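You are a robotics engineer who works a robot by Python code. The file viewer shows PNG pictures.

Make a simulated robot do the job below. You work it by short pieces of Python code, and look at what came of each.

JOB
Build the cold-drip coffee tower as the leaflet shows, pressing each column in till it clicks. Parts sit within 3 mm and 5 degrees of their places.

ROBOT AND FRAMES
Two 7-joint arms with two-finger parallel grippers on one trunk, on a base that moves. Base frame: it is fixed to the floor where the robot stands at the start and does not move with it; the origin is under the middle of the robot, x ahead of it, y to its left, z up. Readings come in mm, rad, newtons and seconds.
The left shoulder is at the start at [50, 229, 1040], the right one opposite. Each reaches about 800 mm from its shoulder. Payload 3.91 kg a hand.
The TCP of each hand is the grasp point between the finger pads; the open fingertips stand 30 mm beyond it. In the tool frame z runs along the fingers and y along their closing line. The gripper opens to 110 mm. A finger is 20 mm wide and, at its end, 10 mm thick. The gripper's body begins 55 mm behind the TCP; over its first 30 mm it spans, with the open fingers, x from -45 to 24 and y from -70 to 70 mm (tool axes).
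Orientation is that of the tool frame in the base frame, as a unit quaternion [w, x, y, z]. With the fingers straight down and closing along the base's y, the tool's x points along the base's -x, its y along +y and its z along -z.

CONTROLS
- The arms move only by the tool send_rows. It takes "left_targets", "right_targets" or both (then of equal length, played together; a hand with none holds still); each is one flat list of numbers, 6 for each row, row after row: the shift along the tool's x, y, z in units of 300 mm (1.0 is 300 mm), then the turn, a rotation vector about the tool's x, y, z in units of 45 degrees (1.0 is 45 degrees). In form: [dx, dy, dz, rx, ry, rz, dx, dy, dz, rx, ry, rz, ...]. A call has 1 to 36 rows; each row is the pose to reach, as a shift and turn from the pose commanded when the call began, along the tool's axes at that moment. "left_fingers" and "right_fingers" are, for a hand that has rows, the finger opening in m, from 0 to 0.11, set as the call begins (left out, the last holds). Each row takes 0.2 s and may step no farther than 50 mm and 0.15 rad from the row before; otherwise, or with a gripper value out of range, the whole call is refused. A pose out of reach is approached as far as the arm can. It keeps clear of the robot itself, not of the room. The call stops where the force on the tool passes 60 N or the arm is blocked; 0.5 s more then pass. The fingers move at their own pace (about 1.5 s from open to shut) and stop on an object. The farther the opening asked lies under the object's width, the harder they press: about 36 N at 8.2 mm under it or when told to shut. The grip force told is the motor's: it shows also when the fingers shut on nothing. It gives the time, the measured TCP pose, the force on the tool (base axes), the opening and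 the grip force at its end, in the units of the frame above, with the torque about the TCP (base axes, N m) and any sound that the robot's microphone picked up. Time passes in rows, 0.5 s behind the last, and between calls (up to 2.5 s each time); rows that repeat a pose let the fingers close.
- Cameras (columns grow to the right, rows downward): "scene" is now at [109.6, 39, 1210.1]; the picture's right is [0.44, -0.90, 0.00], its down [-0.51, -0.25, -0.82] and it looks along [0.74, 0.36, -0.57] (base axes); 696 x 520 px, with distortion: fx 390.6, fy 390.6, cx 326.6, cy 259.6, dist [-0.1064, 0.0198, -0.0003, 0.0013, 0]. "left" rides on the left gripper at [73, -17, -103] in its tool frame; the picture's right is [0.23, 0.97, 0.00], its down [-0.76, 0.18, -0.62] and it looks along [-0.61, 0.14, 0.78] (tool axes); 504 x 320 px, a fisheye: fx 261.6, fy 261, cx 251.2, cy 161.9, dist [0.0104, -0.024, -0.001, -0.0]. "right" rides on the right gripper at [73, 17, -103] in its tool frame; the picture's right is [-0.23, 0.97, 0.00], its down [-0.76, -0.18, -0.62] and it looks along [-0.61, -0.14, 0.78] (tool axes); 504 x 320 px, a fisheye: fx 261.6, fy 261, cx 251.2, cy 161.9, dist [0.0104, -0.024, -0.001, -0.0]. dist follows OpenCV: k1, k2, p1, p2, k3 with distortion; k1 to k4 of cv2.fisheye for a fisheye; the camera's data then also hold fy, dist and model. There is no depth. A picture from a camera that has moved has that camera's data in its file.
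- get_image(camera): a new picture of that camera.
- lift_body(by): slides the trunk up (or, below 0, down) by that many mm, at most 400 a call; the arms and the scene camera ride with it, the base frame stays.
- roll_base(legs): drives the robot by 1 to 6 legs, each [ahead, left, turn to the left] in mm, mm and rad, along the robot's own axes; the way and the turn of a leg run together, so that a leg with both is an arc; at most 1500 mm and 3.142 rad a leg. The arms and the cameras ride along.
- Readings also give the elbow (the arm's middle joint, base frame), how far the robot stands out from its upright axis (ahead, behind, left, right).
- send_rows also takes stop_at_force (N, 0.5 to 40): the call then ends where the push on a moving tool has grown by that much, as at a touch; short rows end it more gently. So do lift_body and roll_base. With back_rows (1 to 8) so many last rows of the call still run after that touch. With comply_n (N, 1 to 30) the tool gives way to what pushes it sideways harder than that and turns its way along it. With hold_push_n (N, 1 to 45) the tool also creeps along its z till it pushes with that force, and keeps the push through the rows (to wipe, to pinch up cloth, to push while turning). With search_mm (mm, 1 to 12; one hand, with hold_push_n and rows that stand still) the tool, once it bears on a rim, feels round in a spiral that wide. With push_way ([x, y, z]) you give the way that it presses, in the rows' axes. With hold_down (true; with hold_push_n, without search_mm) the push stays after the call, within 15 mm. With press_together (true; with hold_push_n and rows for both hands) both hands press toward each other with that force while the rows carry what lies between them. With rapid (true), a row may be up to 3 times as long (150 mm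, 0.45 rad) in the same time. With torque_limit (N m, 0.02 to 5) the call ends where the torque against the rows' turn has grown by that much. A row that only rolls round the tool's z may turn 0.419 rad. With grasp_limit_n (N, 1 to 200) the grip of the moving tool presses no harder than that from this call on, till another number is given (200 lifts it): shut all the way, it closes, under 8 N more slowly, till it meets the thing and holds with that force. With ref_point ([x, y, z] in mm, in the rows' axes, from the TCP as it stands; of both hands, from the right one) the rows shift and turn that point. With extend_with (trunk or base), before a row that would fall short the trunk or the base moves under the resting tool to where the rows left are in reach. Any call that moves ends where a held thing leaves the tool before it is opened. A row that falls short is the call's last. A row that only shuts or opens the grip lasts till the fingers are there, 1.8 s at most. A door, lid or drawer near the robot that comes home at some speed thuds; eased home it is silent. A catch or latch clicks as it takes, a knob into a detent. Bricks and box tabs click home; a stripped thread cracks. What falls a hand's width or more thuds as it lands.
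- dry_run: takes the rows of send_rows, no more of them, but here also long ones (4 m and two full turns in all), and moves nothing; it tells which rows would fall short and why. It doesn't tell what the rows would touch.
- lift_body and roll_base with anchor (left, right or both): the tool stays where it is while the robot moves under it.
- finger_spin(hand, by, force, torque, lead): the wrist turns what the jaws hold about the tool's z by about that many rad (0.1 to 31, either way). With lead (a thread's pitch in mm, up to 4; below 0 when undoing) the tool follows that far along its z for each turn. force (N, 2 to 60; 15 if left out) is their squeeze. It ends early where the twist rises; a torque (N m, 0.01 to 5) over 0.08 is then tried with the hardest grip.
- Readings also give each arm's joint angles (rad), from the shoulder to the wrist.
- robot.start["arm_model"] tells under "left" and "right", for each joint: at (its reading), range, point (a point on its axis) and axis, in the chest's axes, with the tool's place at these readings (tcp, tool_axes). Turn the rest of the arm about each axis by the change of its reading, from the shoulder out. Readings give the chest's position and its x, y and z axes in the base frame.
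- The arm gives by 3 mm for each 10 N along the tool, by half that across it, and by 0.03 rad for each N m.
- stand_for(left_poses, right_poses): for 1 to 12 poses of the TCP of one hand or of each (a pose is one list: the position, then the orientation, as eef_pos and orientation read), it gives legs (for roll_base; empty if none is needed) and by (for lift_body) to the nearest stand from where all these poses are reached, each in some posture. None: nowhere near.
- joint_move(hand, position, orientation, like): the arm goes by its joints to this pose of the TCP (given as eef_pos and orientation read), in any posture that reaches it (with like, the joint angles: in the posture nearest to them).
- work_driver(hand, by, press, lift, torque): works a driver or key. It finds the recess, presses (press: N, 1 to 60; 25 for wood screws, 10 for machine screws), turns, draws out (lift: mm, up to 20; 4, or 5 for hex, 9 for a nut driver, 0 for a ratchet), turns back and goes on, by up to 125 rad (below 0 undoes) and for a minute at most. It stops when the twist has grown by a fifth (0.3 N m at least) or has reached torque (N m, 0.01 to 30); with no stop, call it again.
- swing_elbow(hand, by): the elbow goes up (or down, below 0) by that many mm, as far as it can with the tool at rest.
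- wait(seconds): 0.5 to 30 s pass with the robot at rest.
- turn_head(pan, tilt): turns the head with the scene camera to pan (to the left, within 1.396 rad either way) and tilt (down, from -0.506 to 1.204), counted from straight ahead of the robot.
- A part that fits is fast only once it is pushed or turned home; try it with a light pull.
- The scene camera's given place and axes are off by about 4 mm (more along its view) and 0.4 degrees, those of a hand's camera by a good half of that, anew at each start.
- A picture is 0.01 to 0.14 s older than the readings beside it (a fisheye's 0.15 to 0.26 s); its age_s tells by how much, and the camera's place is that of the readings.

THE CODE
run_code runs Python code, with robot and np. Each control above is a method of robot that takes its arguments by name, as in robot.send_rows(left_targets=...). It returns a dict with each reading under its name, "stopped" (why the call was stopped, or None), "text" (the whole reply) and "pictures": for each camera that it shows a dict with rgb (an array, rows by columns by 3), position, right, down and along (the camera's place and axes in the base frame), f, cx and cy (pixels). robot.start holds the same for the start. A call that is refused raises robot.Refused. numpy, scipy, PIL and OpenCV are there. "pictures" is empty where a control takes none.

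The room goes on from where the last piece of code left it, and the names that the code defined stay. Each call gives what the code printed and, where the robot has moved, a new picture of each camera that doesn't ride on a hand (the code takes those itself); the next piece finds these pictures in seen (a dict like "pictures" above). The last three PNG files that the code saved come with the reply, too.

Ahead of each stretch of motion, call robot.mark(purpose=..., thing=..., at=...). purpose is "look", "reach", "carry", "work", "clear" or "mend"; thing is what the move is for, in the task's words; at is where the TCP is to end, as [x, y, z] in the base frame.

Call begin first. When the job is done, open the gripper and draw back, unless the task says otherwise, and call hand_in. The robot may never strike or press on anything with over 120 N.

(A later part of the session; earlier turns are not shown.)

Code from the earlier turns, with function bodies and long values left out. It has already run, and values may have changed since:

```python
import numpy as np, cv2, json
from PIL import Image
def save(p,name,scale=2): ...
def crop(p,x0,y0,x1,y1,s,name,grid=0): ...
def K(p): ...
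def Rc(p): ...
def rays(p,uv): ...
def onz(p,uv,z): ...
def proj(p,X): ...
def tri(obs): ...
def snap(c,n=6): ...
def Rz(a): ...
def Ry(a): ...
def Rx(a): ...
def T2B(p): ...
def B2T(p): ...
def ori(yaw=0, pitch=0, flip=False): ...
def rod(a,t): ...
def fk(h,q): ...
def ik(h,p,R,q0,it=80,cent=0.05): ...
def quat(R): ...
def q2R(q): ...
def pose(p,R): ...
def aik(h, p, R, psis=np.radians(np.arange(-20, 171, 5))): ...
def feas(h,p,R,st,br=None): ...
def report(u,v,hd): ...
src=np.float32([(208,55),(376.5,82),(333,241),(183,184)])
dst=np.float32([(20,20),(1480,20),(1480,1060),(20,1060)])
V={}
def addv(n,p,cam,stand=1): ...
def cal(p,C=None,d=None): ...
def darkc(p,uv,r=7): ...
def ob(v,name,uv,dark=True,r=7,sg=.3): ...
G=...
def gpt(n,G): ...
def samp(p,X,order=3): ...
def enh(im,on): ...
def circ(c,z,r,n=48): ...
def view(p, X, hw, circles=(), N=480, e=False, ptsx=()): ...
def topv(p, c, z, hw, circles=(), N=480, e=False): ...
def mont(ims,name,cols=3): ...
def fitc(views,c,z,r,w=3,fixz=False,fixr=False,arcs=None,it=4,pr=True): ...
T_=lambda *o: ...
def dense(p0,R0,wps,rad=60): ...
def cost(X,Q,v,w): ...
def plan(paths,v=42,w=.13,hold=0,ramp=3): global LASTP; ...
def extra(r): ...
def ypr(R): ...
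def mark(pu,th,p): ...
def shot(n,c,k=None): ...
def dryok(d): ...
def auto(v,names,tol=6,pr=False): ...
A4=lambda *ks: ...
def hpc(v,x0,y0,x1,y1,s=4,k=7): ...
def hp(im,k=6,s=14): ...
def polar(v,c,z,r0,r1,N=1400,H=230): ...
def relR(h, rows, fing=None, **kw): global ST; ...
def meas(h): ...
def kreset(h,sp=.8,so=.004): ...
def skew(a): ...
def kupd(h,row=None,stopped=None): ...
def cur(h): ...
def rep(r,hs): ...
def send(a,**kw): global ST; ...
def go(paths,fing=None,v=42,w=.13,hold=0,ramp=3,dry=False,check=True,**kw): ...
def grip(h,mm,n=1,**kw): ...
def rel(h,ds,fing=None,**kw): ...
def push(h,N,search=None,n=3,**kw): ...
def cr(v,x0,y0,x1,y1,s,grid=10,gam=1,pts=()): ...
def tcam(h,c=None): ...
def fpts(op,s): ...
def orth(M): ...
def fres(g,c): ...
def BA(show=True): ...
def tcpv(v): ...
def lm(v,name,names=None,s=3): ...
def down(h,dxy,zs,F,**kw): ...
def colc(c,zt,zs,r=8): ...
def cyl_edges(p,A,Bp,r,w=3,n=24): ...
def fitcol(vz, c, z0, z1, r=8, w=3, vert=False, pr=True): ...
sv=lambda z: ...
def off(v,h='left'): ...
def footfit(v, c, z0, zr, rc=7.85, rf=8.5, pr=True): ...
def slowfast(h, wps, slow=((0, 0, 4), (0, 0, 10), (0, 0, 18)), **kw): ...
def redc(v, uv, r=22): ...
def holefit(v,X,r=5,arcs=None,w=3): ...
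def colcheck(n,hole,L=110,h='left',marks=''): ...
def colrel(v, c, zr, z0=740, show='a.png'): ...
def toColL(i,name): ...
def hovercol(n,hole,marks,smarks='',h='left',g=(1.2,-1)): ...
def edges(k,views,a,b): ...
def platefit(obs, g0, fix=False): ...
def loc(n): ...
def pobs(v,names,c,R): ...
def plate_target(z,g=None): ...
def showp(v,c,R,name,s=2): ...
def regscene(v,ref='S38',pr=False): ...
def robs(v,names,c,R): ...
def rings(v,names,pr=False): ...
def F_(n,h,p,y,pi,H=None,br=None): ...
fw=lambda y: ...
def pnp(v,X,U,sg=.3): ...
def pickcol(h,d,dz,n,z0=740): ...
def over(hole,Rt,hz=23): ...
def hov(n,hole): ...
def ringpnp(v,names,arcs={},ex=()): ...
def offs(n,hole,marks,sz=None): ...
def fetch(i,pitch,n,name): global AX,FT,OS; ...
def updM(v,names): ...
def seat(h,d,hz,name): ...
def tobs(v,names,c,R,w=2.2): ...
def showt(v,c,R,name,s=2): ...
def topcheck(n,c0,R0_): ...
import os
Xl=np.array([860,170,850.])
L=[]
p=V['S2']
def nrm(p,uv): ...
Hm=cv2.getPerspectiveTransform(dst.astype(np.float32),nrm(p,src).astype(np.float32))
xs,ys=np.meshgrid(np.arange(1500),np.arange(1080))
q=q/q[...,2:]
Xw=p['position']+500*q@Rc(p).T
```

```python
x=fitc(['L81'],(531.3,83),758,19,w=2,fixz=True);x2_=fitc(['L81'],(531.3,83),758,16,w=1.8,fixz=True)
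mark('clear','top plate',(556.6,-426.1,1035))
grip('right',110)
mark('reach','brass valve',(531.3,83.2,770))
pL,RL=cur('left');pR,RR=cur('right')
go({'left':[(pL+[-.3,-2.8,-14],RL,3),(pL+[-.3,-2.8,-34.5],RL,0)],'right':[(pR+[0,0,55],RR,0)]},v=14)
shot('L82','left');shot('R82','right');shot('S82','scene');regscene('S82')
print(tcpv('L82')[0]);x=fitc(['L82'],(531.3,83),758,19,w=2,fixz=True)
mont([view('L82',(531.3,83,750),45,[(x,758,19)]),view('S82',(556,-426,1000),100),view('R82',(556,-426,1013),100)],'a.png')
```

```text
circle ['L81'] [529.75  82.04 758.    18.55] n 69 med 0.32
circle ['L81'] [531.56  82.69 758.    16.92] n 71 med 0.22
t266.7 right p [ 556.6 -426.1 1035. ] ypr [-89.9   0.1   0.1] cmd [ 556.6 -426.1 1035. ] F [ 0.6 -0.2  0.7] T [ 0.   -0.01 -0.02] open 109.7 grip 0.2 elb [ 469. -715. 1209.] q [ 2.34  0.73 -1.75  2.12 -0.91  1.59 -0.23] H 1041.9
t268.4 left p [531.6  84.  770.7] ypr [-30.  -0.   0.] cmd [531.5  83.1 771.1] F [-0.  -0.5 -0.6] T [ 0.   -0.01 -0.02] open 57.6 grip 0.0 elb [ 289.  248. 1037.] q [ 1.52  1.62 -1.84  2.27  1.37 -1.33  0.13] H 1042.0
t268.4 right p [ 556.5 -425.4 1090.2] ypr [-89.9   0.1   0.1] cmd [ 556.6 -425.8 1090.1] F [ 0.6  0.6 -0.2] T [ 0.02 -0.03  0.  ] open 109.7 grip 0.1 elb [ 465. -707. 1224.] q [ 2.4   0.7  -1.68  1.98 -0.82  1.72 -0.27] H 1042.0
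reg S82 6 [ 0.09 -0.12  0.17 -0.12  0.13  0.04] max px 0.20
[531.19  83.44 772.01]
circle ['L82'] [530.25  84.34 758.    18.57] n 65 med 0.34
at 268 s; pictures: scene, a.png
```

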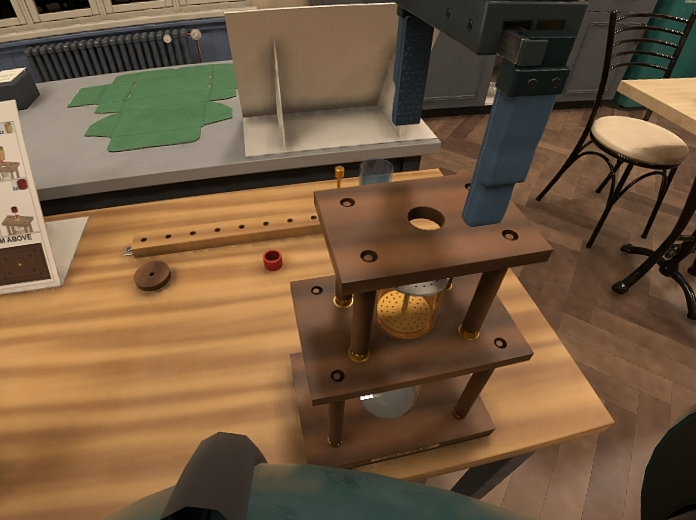

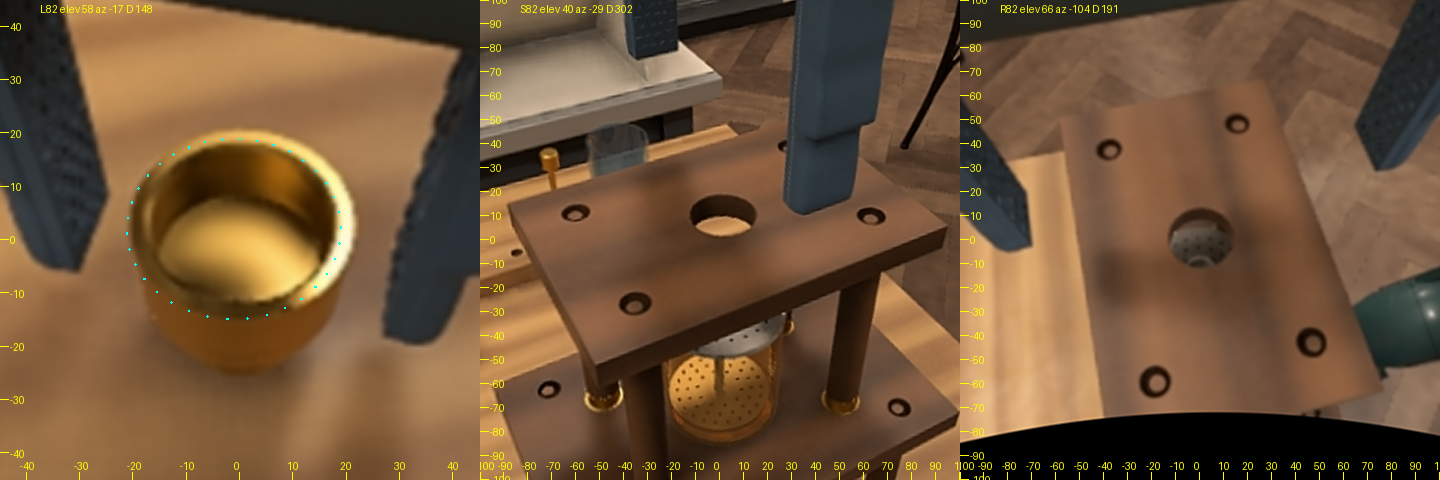

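```python
c=np.array([555.8,-425.8,1013.]);R=np.eye(3)
for it in range(2):
    ob=tobs('S82','tBL tFL tFR C',c,R)+tobs('R82','tBL tFL tFR tBR C',c,R);c,R=platefit(ob,np.r_[c,0])
TP=(c,R)
platefit(tobs('S82','tBL tFL tFR C',c,R),np.r_[c,0],True);platefit(tobs('R82','tBL tFL tFR tBR C',c,R),np.r_[c,0],True)
print(fitc(['S82'],c,c[2],13.7,w=2,fixz=True),fitc(['R82'],c,c[2],13.7,w=2,fixz=True))
for p_,y_,pi_ in [((760,-590,1010),-20,15),((780,-580,980),-10,20),((800,-570,950),0,24)]:
    F_('sb','right',p_,y_,pi_)
for H_ in(1042,1100,1150,1200):
  for y_,pi_ in[(0,25),(12,24),(10,30)]:
    F_('res','right',(907,-508,815),y_,pi_,H_)
go({'right':[(np.array([680,-530,1095.]),ori(-55,6),60),(np.array([780,-585,990.]),ori(-12,20),0)]},dry=True)
```

```text
plate [ 555.28 -426.94 1013.49] [0.07 0.08 0.19] max px 0.5299533087188024
plate [ 555.29 -426.94 1013.49] [0.07 0.07 0.2 ] max px 0.5267828956800145
plate [ 555.82 -427.36 1012.98] [ 0.01 -0.    0.16] max px 0.16801421785021378
plate [ 555.39 -426.62 1014.07] [0.   0.   0.18] max px 0.3265060730192318
circle ['S82'] [ 555.37 -427.01 1013.49   13.58] n 62 med 0.14
circle ['R82'] [ 555.4  -426.94 1013.49   13.6 ] n 70 med 0.21
[ 555.37 -427.01 1013.49   13.58] [ 555.4  -426.94 1013.49   13.6 ]
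sb right -20 15 None mg 0.52 psi 105 (70..130) (0, 1) q [ 2.25  0.86 -2.05  1.62 -1.37  1.48 -2.12] E [ 468. -745. 1170.]
sb right -10 20 None mg 0.60 psi 100 (55..135) (0, 1) q [ 2.08  0.9  -1.91  1.66 -1.53  1.4  -2.23] E [ 479. -753. 1137.]
sb right 0 24 None mg 0.63 psi 100 (40..135) (0, 1) q [ 2.    0.91 -1.89  1.67 -1.6   1.26 -2.37] E [ 485. -754. 1120.]
res right 0 25 1042 mg 0.58 psi 110 (25..140) (0, 1) q [ 1.68  0.5  -1.97  1.14 -1.62  0.95 -2.42] E [ 575. -653. 1064.]
res right 12 24 1042 mg 0.27 psi 105 (45..140) (0, 1) q [ 1.63  0.53 -1.87  1.11 -1.57  0.96 -2.73] E [ 571. -661. 1052.]
res right 10 30 1042 mg 0.44 psi 115 (35..135) (0, 1) q [ 1.73  0.55 -2.09  1.22 -1.57  0.76 -2.56] E [ 567. -667. 1076.]
res right 0 25 1100 mg 0.59 psi 110 (25..140) (0, 1) q [ 1.56  0.47 -1.97  1.07 -1.69  0.86 -2.41] E [ 579. -645. 1089.]
res right 12 24 1100 mg 0.27 psi 110 (50..140) (0, 1) q [ 1.56  0.49 -1.97  1.04 -1.54  0.83 -2.73] E [ 577. -650. 1088.]
res right 10 30 1100 mg 0.47 psi 115 (40..140) (0, 1) q [ 1.61  0.52 -2.08  1.15 -1.65  0.68 -2.53] E [ 573. -659. 1100.]
res right 0 25 1150 mg 0.58 psi 110 (25..140) (0, 1) q [ 1.45  0.43 -1.96  0.98 -1.72  0.79 -2.42] E [ 581. -633. 1108.]
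res right 12 24 1150 mg 0.24 psi 110 (55..140) (0, 1) q [ 1.45  0.45 -1.96  0.95 -1.56  0.76 -2.76] E [ 579. -637. 1107.]
res right 10 30 1150 mg 0.46 psi 115 (40..140) (0, 1) q [ 1.49  0.48 -2.06  1.06 -1.69  0.61 -2.54] E [ 576. -647. 1118.]
res right 0 25 1200 mg 0.53 psi 110 (25..140) (0, 1) q [ 1.34  0.37 -1.95  0.83 -1.72  0.71 -2.47] E [ 581. -614. 1125.]
res right 12 24 1200 mg 0.17 psi 110 (65..140) (0, 1) q [ 1.34  0.38 -1.94  0.8  -1.54  0.69 -2.83] E [ 580. -617. 1124.]
res right 10 30 1200 mg 0.42 psi 120 (45..140) (0, 1) q [ 1.41  0.4  -2.14  0.92 -1.61  0.5  -2.58] E [ 581. -625. 1142.]
14 rows: every row is in reach
at 268 s; pictures: scene
```

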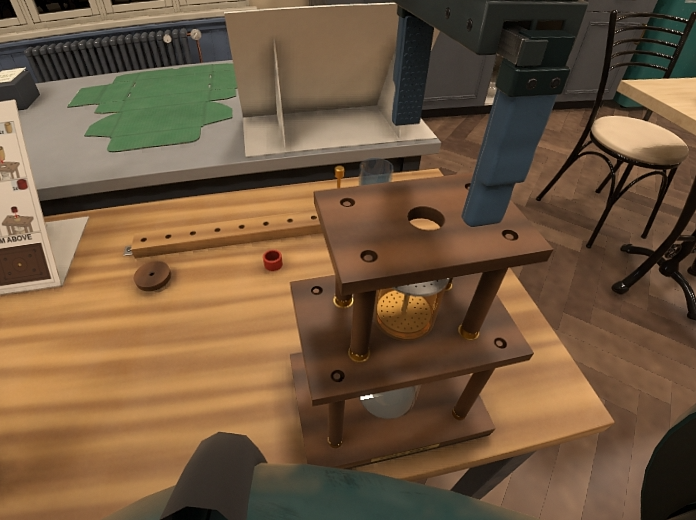

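```python
mark('reach','brass valve',(531.3,83.2,771))
grip('left',0,grasp_limit_n=200)
shot('L83','left');print(tcpv('L83')[0])
x=fitc(['L83'],(531.3,83.4),758,16,w=2,fixz=True)
mont([view('L83',(531.3,83,750),35,[(x,758,16),(x,758,19.3),(x,738,19.3)],N=700),topv('L83',tcpv('L83')[0],758,30,[(tcpv('L83')[0],758,19.3),(tcpv('L83')[0],758,16)],N=700)],'a.png')
```

```text
t269.2 left p [531.5  83.9 770.7] ypr [-30.  -0.   0.] cmd [531.5  83.1 771.1] F [-0.6  0.5 -0.1] T [-0.   -0.02  0.01] open 37.9 grip 36.1 elb [ 289.  248. 1037.] q [ 1.52  1.62 -1.84  2.27  1.37 -1.33  0.13] H 1042.0
[531.26  83.37 772.01]
circle ['L83'] [532.62  83.46 758.    17.37] n 62 med 0.21
at 269 s; pictures: scene, a.png
```

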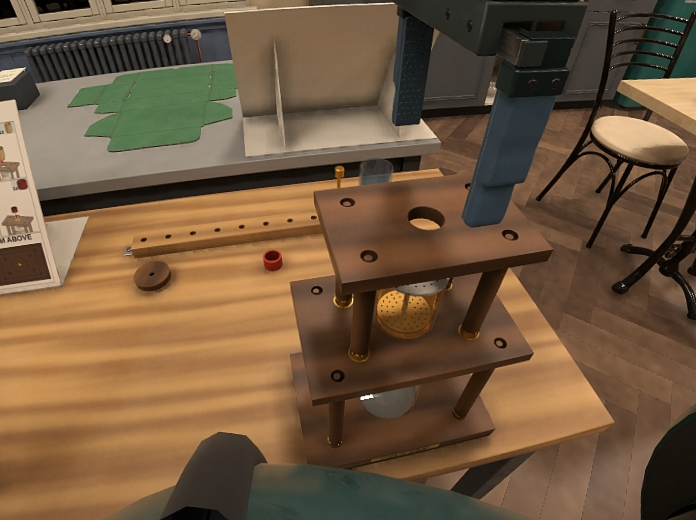

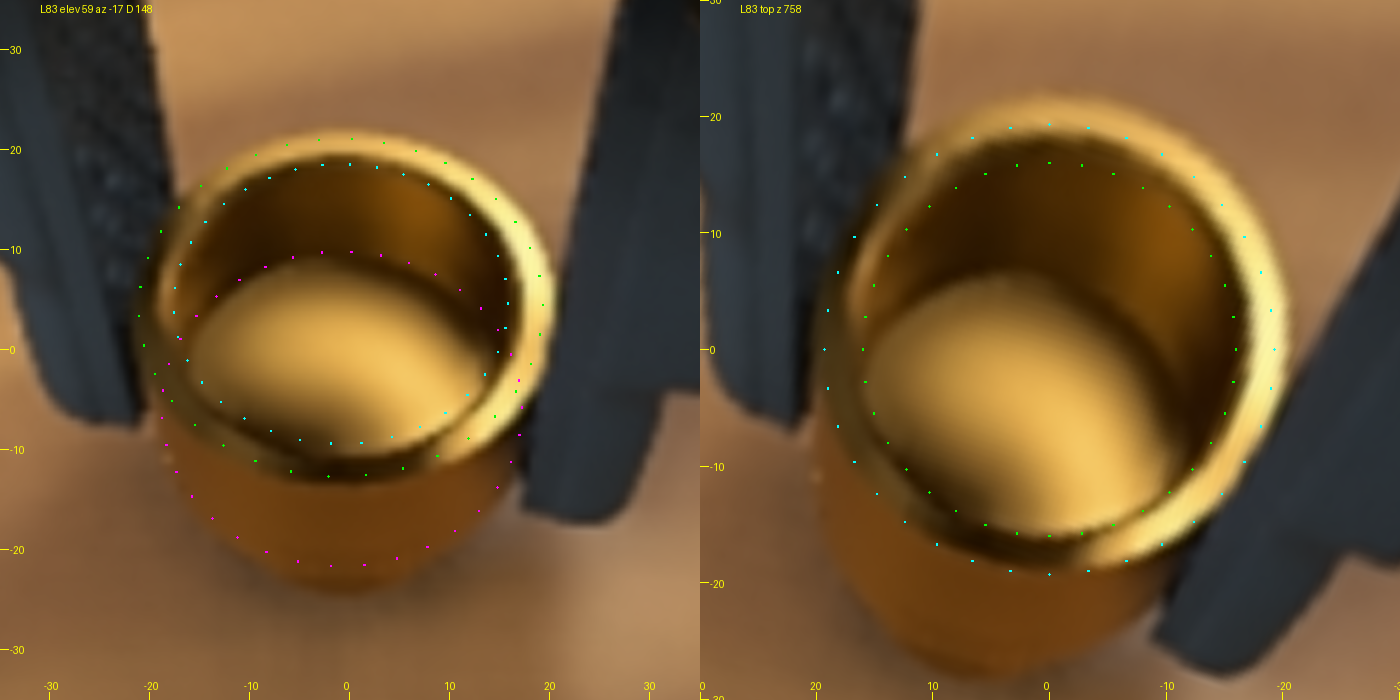

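```python
TC=np.array([555.35,-426.95])
pL,RL=cur('left')
pathL=[(pL+[0,0,110],RL,80),(np.array([545,-230,1100.]),ori(-40),110),(np.r_[TC,1100],ori(-45),18),(np.r_[TC,1076],ori(-45),0)]
pathR=[(np.array([690,-530,1098.]),ori(-52,7),60),(np.array([820,-570,985.]),ori(-5,22),0)]
a=plan({'left':pathL,'right':pathR})
print(np.round(np.c_[LASTP['left'][0],LASTP['right'][0],np.linalg.norm(LASTP['left'][0]-LASTP['right'][0],axis=1)]))
mark('carry','brass valve',np.r_[TC,1076])
go({'left':pathL,'right':pathR},fing={'right':76})
shot('L84','left');shot('R84','right');shot('S84','scene');regscene('S84')
print(tcpv('L84')[0])
mont([view('L84',np.r_[TC,1020],60,[(TC,1013.5,13.6)],N=700),view('S84',np.r_[TC,1030],50,[(TC,1013.5,13.6)],N=700)],'a.png')
Image.fromarray(V['R84']['rgb']).resize((1512,960),Image.BICUBIC).rotate(180).save('b.png')
```

```text
[[ 532.   83.  778.  560. -428. 1090.  600.]
 [ 532.   83.  798.  569. -435. 1091.  596.]
 [ 532.   83.  832.  583. -447. 1092.  592.]
 [ 532.   71.  871.  601. -461. 1093.  581.]
 [ 533.   47.  903.  619. -475. 1094.  562.]
 [ 534.   15.  929.  637. -489. 1095.  541.]
 [ 536.  -18.  952.  655. -503. 1095.  519.]
 [ 537.  -52.  975.  674. -515. 1093.  497.]
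 [ 539.  -85.  998.  691. -525. 1087.  474.]
 [ 540. -118. 1022.  705. -532. 1080.  449.]
 [ 542. -152. 1045.  718. -538. 1072.  426.]
 [ 543. -187. 1065.  732. -543. 1062.  403.]
 [ 545. -224. 1081.  745. -547. 1050.  381.]
 [ 547. -263. 1093.  759. -551. 1038.  362.]
 [ 549. -303. 1099.  772. -555. 1026.  345.]
 [ 551. -344. 1100.  786. -560. 1015.  330.]
 [ 553. -385. 1100.  800. -564. 1003.  320.]
 [ 555. -418. 1099.  811. -567.  993.  315.]
 [ 555. -427. 1083.  818. -569.  987.  314.]
 [ 555. -427. 1076.  820. -570.  985.  314.]]
t273.7 left p [ 554.7 -425.  1075.7] ypr [-45.2   0.3   0. ] cmd [ 555.1 -426.5 1076. ] F [-0.9  0.5 -1.3] T [ 0.01 -0.02  0.01] open 37.9 grip 36.2 elb [ 544. -130. 1211.] q [ 2.15 -0.15 -1.43  1.36  2.12 -1.72  0.8 ] H 1041.7
t273.7 right p [ 820.6 -569.4  983.5] ypr [-5.2 22.1  0.2] cmd [ 820.2 -569.8  984.5] F [-0.1 -0.8  0. ] T [0.01 0.02 0.  ] open 76.0 grip 0.1 elb [ 502. -734. 1130.] q [ 1.98  0.82 -1.8   1.51 -1.57  1.38 -2.37] H 1041.7
reg S84 5 [ 0.03  0.08  0.07  0.26  0.12 -0.11] max px 0.18
[ 554.05 -424.92 1076.43]
at 274 s; pictures: scene, a.png, b.png
```

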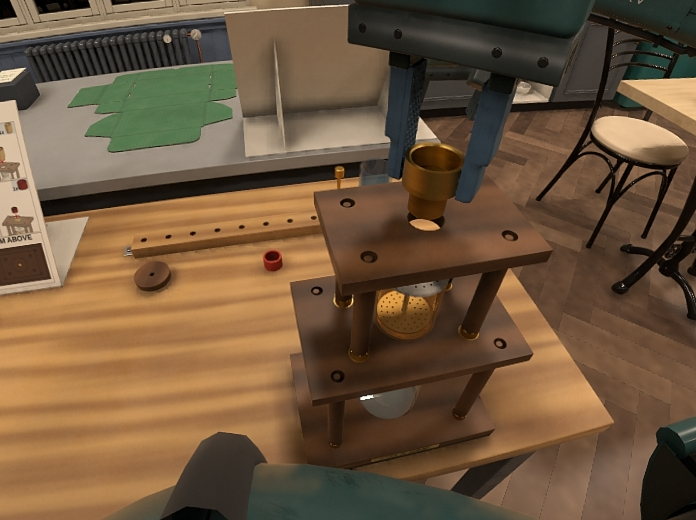

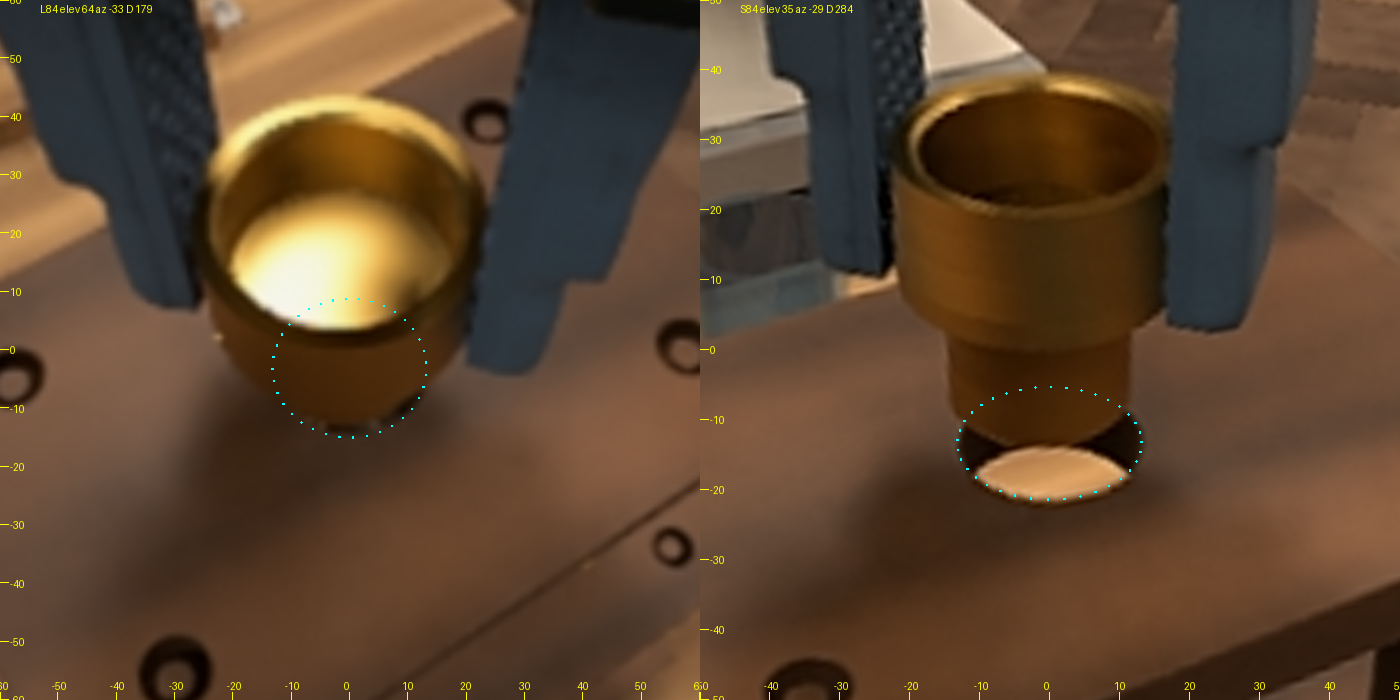

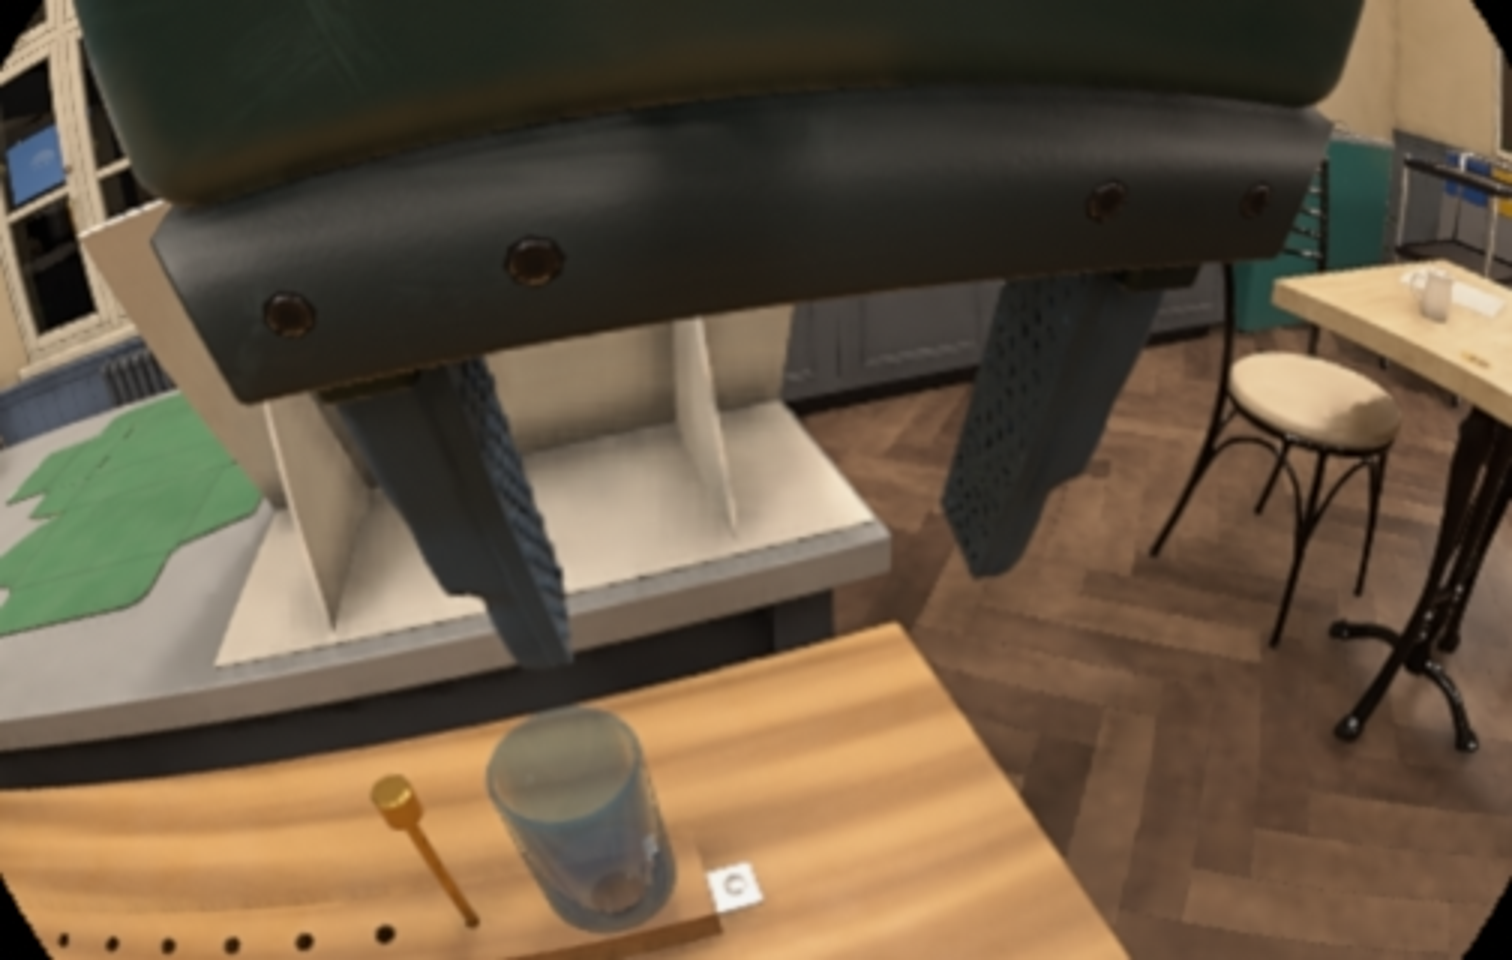

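```python
G['T']=np.r_[555.3,-426.94,1013.5,np.radians(.2)]
ringpnp('L84','TFL TBR TFR TBL');t,Rt_=tcpv('L84');print(t,ypr(Rt_))
t3,R3=tcpv('L83');offV=R3.T@(np.array([532.4,83.4,758])-t3);print('in hand',offV,t+Rt_@offV,t+Rt_@(offV+[0,0,38]))
f=footfit('S84',(555,-425),1024,(1026,1034),rc=12.7)
x=fitc(['S84'],f,1024.5,12.7,w=2,fixz=True,fixr=True,arcs=[(-180,-110),(110,180)])
x1=fitc(['S84','L84'],f,1062,17,w=1.5)
x2_=fitc(['S84','L84'],f,1062,20,w=1.5,arcs=[(-70,70)],fixr=True)
mont([view('L84',np.r_[TC,1030],35,[(TC,1013.5,13.6),(x1,x1[2],17),(x1,x1[2]-38,12.7),(x1,x1[2]-21,20)],N=700),view('S84',np.r_[TC,1035],35,[(TC,1013.5,13.6),(x1,x1[2],17),(x1,x1[2]-38,12.7),(x1,x1[2]-21,20)],N=700)],'a.png')
```

```text
pnp L84 [ 0.32 -0.7  -0.44  0.5   0.22  0.03] max px 0.03
pnp L84 [ 0.3  -0.62 -0.62  0.06  0.37 -0.12] max px 0.14
[ 553.49 -424.15 1076.52] [-45.14   0.33   0.01]
in hand [-0.95  0.58 14.01] [ 554.63 -424.47 1062.52] [ 554.79 -424.63 1024.52]
foot [ 555. -425.] r 13.03 med 0.06
circle ['S84'] [ 553.61 -423.98 1024.5    12.7 ] n 6 med 0.17
circle ['S84', 'L84'] [ 554.26 -424.46 1063.52   17.19] n 102 med 0.3
circle ['S84', 'L84'] [ 556.51 -425.72 1060.54   20.  ] n 44 med 0.25
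at 274 s; pictures: a.png
```

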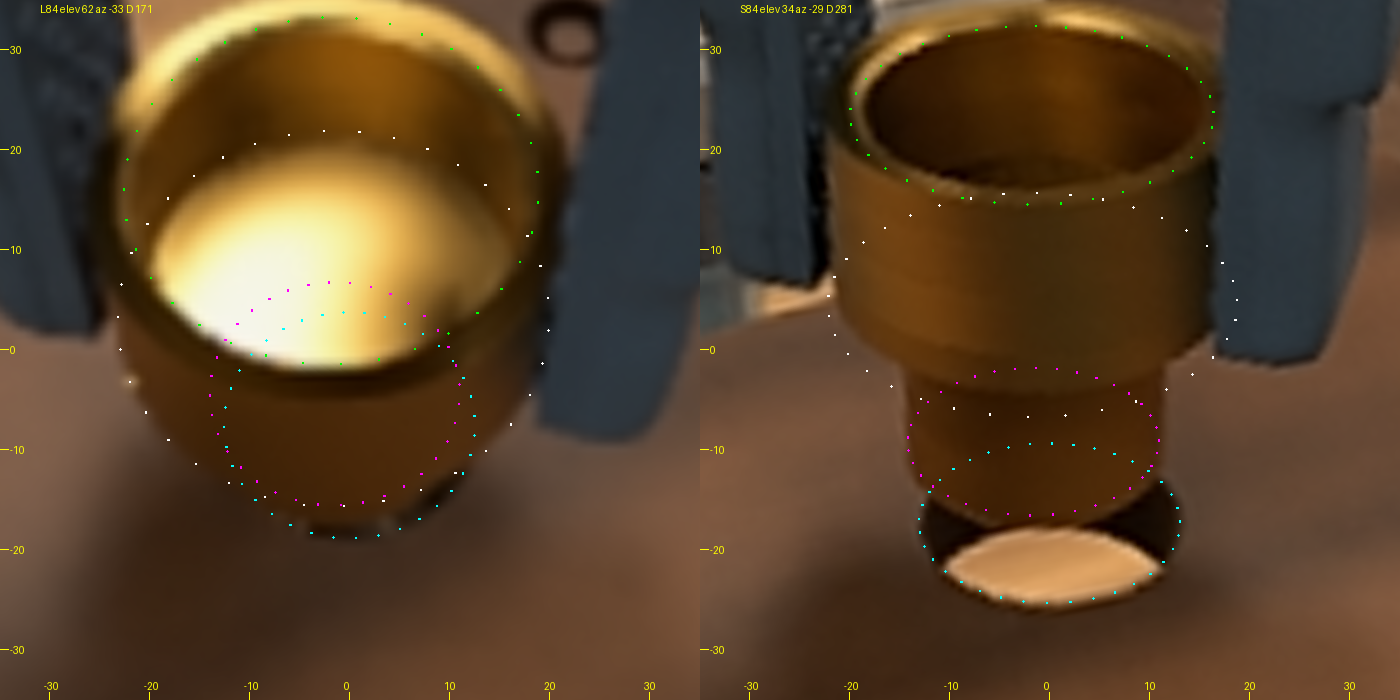

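```python
mark('carry','brass valve',np.r_[TC,1047])
down('left',(.6,-1.8),[1.5,3.5,5.5,7],5)
def valcheck(n):
    shot('L%d'%n,'left');shot('S%d'%n,'scene');regscene('S%d'%n)
    ringpnp('L%d'%n,'TFL TBR TFR TBL');t,Rt_=tcpv('L%d'%n);ft=t+Rt_@(offV+[0,0,38]);print(t,ypr(Rt_),'foot',ft,'need',TC-ft[:2])
    f=footfit('S%d'%n,ft,0,(ft[2]+2,ft[2]+10),rc=13)
    cs=[(TC,1013.5,13.6),(ft,ft[2],13)]
    mont([view('L%d'%n,np.r_[TC,1020],35,cs,N=700),view('S%d'%n,np.r_[TC,1025],35,cs,N=700)],'a.png')
valcheck(85)
```

```text
t274.8 left p [ 555.  -426.7 1069.5] ypr [-45.3   0.3   0.1] cmd [ 555.5 -428.  1069.2] F [-0.8 -0.4 -1.7] T [ 0.01 -0.01  0.03] open 37.9 grip 36.1 elb [ 546. -132. 1210.] q [ 2.14 -0.16 -1.44  1.36  2.12 -1.71  0.8 ] H 1041.7
reg S85 5 [-0.06  0.01  0.08  0.32  0.2  -0.06] max px 0.14
pnp L85 [ 0.17  0.04 -0.01 -0.02  0.09  0.06] max px 0.01
pnp L85 [-0.06  0.63 -1.28 -0.69 -0.56  0.74] max px 0.16
[ 554.72 -426.86 1070.98] [-45.09   0.28   0.09] foot [ 556.04 -427.24 1018.98] need [-0.69  0.29]
foot [ 555.95 -427.4 ] r 13.06 med 0.11
at 275 s; pictures: scene, a.png
```

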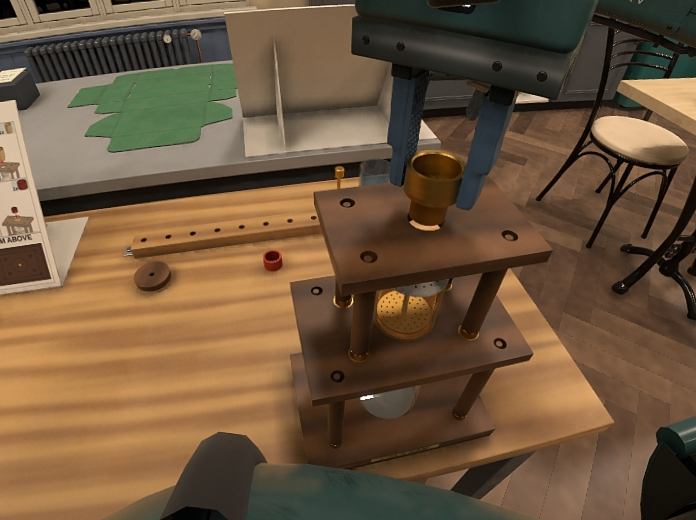

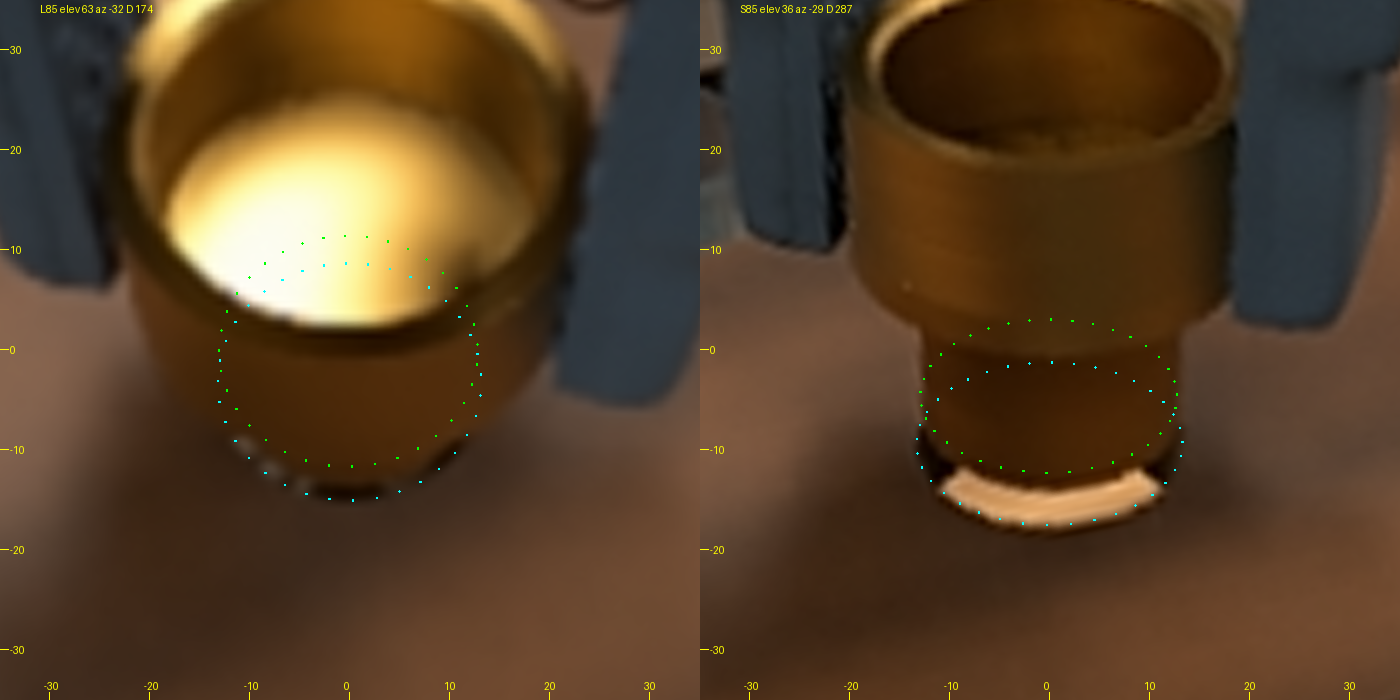

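```python
down('left',(0,0.1),[1.5,3,4.5,6,7.5,10,13,16,19,21,22.5,24,25.5,27],5)
valcheck(86)
```

```text
t276.4 left p [ 555.  -427.4 1064.1] ypr [-45.2   0.3   0. ] cmd [ 555.  -427.4 1064.1] F [0.3 0.2 0. ] T [-0.02 -0.01  0.01] open 37.9 grip 35.6 elb [ 544. -131. 1206.] q [ 2.13 -0.16 -1.44  1.37  2.11 -1.7   0.81] H 1041.7
   ! ["stopped in row 5 (left hand): the force on the tool changed by as much as was asked; the commanded pose now lies on the row's line, as far along as the tool got"]
reg S86 5 [ 0.01 -0.02  0.09  0.26  0.2  -0.03] max px 0.14
pnp L86 [ 0.63 -0.74 -0.55  0.52  0.37  0.1 ] max px 0.03
pnp L86 [ 0.69 -0.82 -0.5  -0.09  1.13 -0.69] max px 0.24
[ 554.3  -427.77 1065.93] [-45.08   0.2   -0.03] foot [ 555.49 -428.18 1013.93] need [-0.14  1.23]
foot [ 555.55 -428.08] r 13.12 med 0.15
at 276 s; pictures: scene, a.png
```

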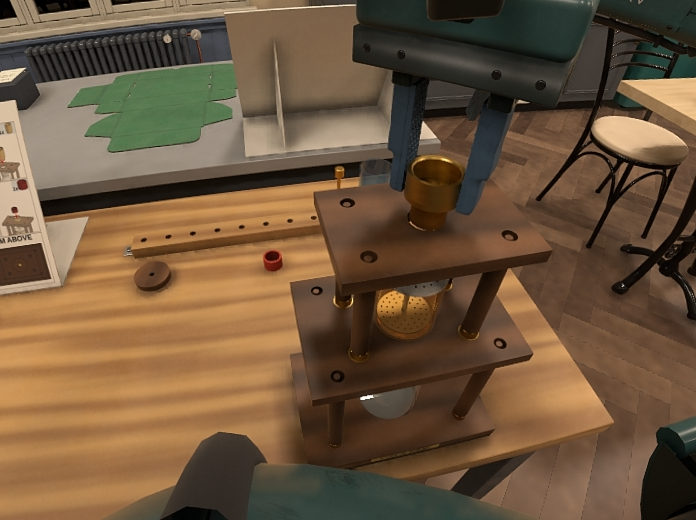

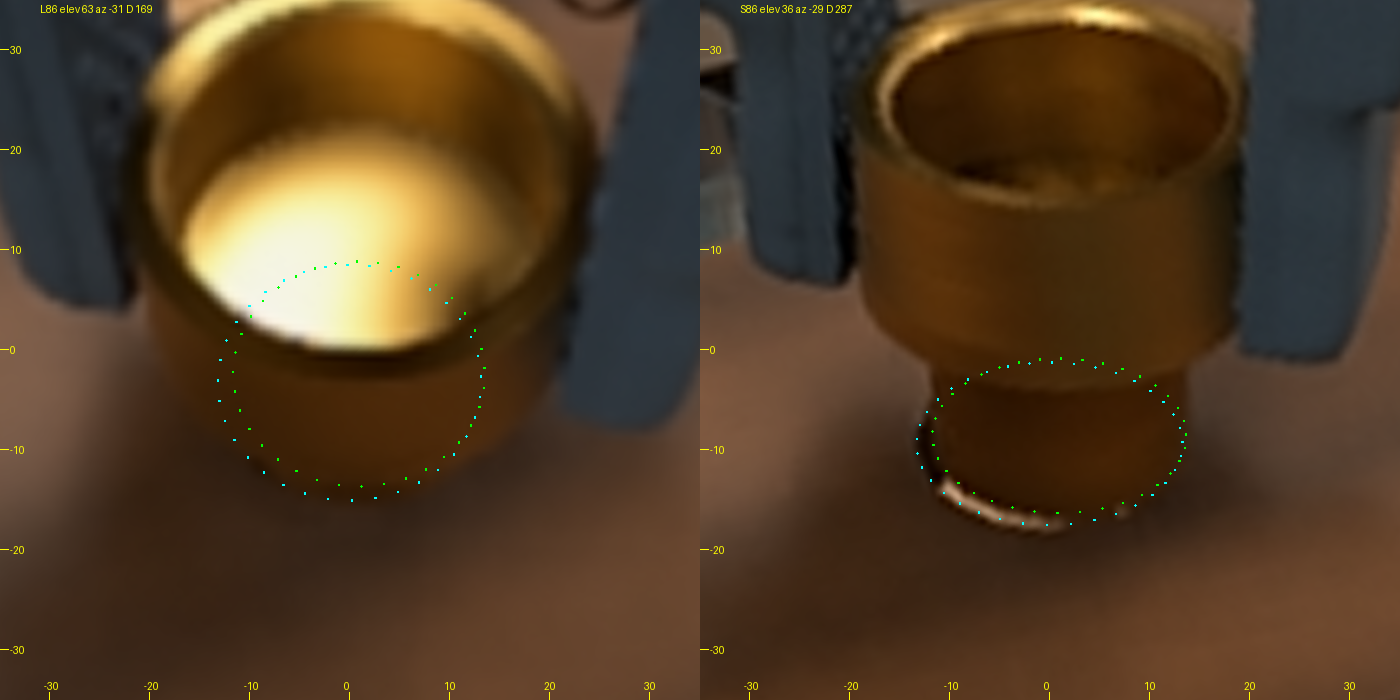

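```python
down('left',(0.1,0.75),[-.2,0,1,2.5,4,7,10,13,15.5,17,18.5,20,21.5],6)
valcheck(87)
```

```text
t278.1 left p [ 555.8 -425.3 1064.2] ypr [-45.2   0.2   0. ] cmd [ 555.8 -425.3 1064.2] F [ 0.5 -0.8 -0.6] T [-0.04  0.05  0.  ] open 37.9 grip 35.9 elb [ 547. -131. 1204.] q [ 2.13 -0.15 -1.44  1.38  2.11 -1.7   0.81] H 1041.7
   ! ["stopped in row 6 (left hand): the force on the tool changed by as much as was asked; the commanded pose now lies on the row's line, as far along as the tool got"]
reg S87 5 [-0.    0.07  0.11  0.31  0.19 -0.2 ] max px 0.21
pnp L87 [ 0.48 -0.99 -0.64  0.66  0.31  0.04] max px 0.04
pnp L87 [ 0.49 -1.17 -0.41  0.7   0.35  1.1 ] max px 0.18
[ 554.27 -426.84 1065.7 ] [-45.07   0.32   0.06] foot [ 555.6  -427.27 1013.7 ] need [-0.25  0.32]
foot [ 555.58 -427.3 ] r 13.01 med 0.08
at 278 s; pictures: scene, a.png
```

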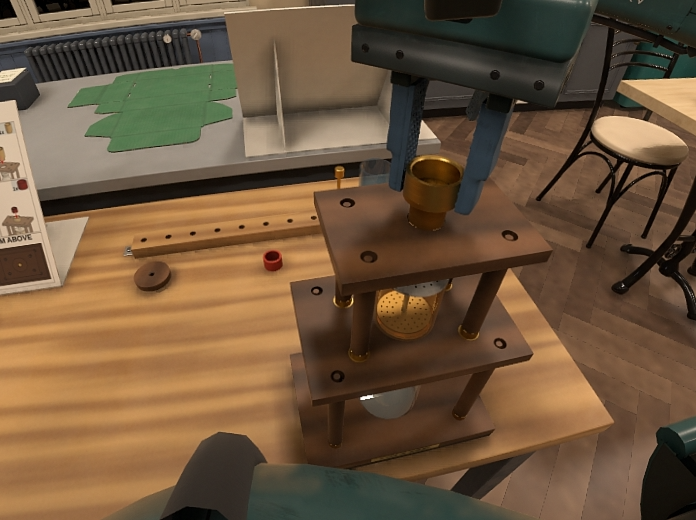

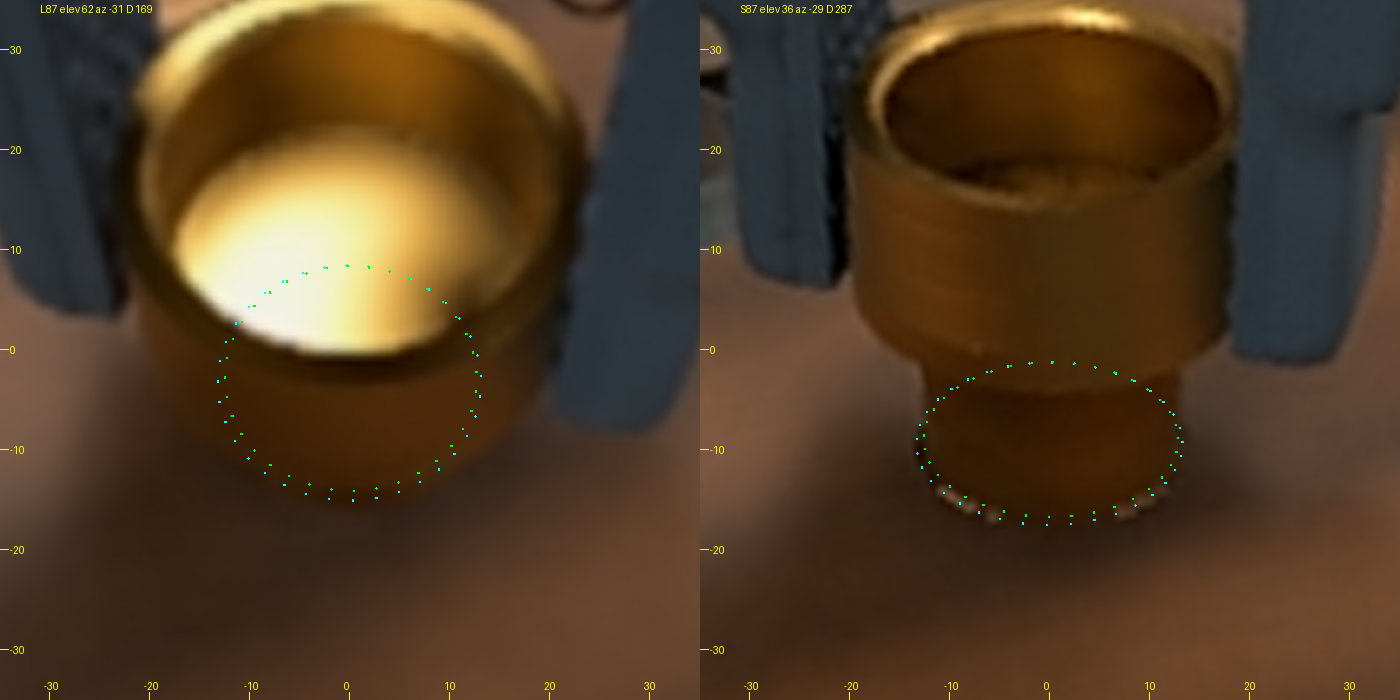

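```python
mark('work','brass valve',np.r_[TC,1047])
r=push('left',8,3)
valcheck(88)
```

```text
t282.7 left p [ 556.4 -428.2 1044.1] ypr [-45.1   0.2   0. ] cmd [ 556.4 -428.2 1044.1] F [0.4 0.4 0. ] T [-0.02  0.04 -0.01] open 37.9 grip 36.2 elb [ 551. -130. 1194.] q [ 2.09 -0.15 -1.46  1.41  2.08 -1.67  0.83] H 1041.6
   ! ['the left tool went since the first touch: [1.7, -0.6, -21.1]', 'stopped in row 3 (left hand): it sank and bears again, or is held from two sides; the commanded pose is now the measured one']
reg S88 6 [ 0.06 -0.12  0.13  0.03  0.15  0.08] max px 0.14
pnp L88 [ 1.18  0.79  0.17 -0.38  0.46  0.35] max px 0.03
pnp L88 [ 1.13  0.82  0.01 -0.38  0.33  1.03] max px 0.11
[ 556.49 -428.33 1044.65] [-45.06   0.09   0.11] foot [ 557.7  -428.58  992.65] need [-2.35  1.63]
foot [ 557.38 -429.17] r 12.49 med 0.87
at 283 s; pictures: scene, a.png
```

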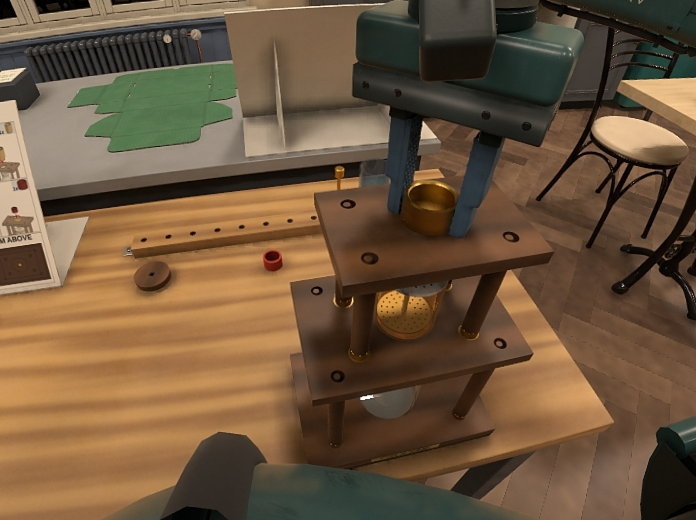

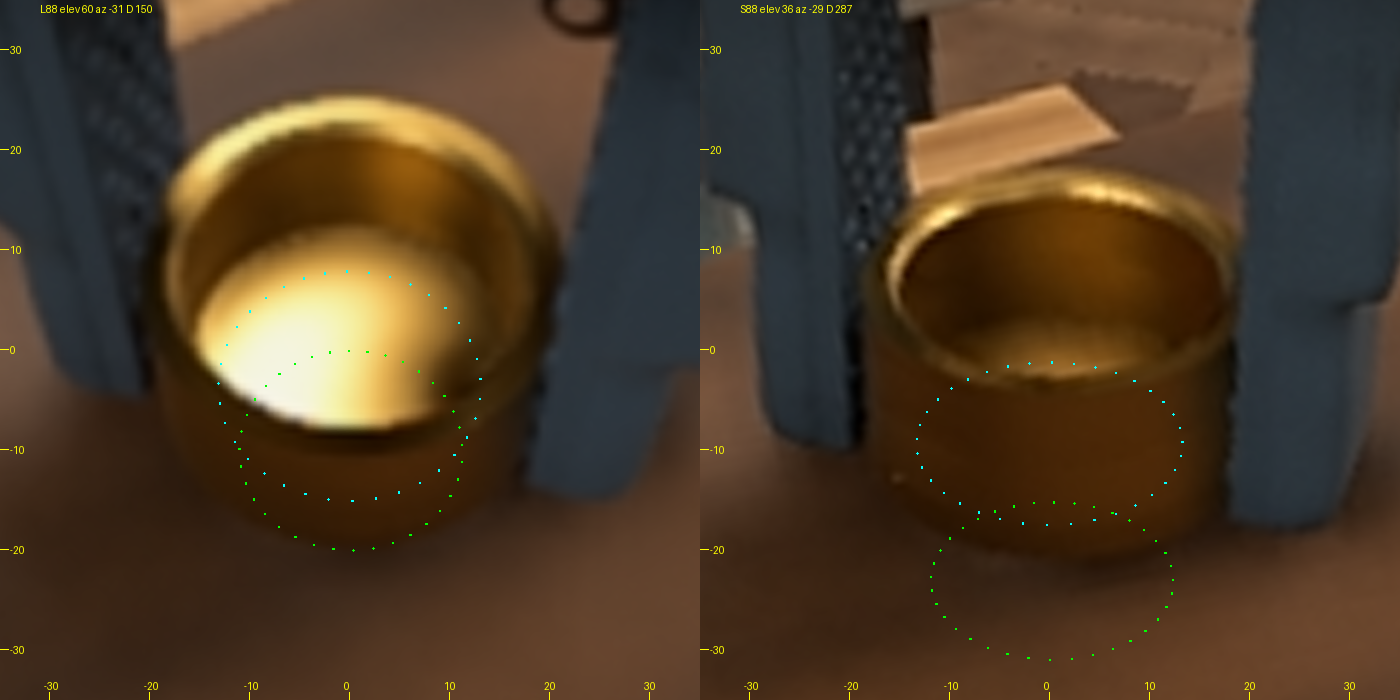

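```python
def fitT(v,names='tBL tFL tFR',fix=True):
    c=G['T'][:3].copy();R=Rz(G['T'][3])
    for it in range(2): c,R=platefit(tobs(v,names,c,R),np.r_[G['T']],fix)
    return c,R
for v in('S87','S88'):
    fitT(v);fitT(v,fix=False)
    for n in 'TBL TFL TFR MBL MFL MFR'.split():
        X=gpt(n,G);print(n,fitc([v],X,X[2],5.6,w=2.2,fixz=True,fixr=True,pr=False)[:2]-X[:2])
x=fitc(['S88'],TC,1033.5,16,w=2,fixz=True)
mont([view(v,np.r_[TC,980],110,N=700) for v in('S87','S88')],'a.png')
```

```text
plate [ 555.75 -427.4  1012.91] [-0.    0.    0.16] max px 0.27481780379503107
plate [ 555.68 -427.33 1013.  ] [-0.    0.    0.17] max px 0.1797241568416439
plate [ 556.32 -427.71 1012.35] [-0.2   0.04 -0.02] max px 0.020022746969971195
plate [ 556.3  -427.75 1012.3 ] [-0.2   0.12 -0.05] max px 0.01845236866546429
TBL [-0.56 -0.43]
TFL [-0.05 -0.2 ]
TFR [-0.08  0.21]
MBL [-0.59 -1.3 ]
MFL [-0.24 -1.06]
MFR [-0.93 -0.71]
plate [ 554.29 -427.54 1013.03] [-0.   -0.    0.18] max px 0.23052341777309948
plate [ 554.24 -427.48 1013.07] [ 0.   -0.    0.21] max px 0.17025303060597707
plate [ 554.77 -427.8  1012.59] [-0.18 -0.1   0.05] max px 0.019725372468315076
plate [ 554.61 -427.66 1012.73] [-0.05 -0.08  0.16] max px 0.012380816267182128
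TBL [-1.71 -0.6 ]
TFL [-1.48 -0.39]
TFR [-1.42 -0.05]
MBL [-0.61 -1.44]
MFL [-0.25 -1.14]
MFR [-0.86 -0.71]
circle ['S88'] [ 554.42 -427.52 1033.5    15.7 ] n 31 med 0.24
at 283 s; pictures: a.png
```

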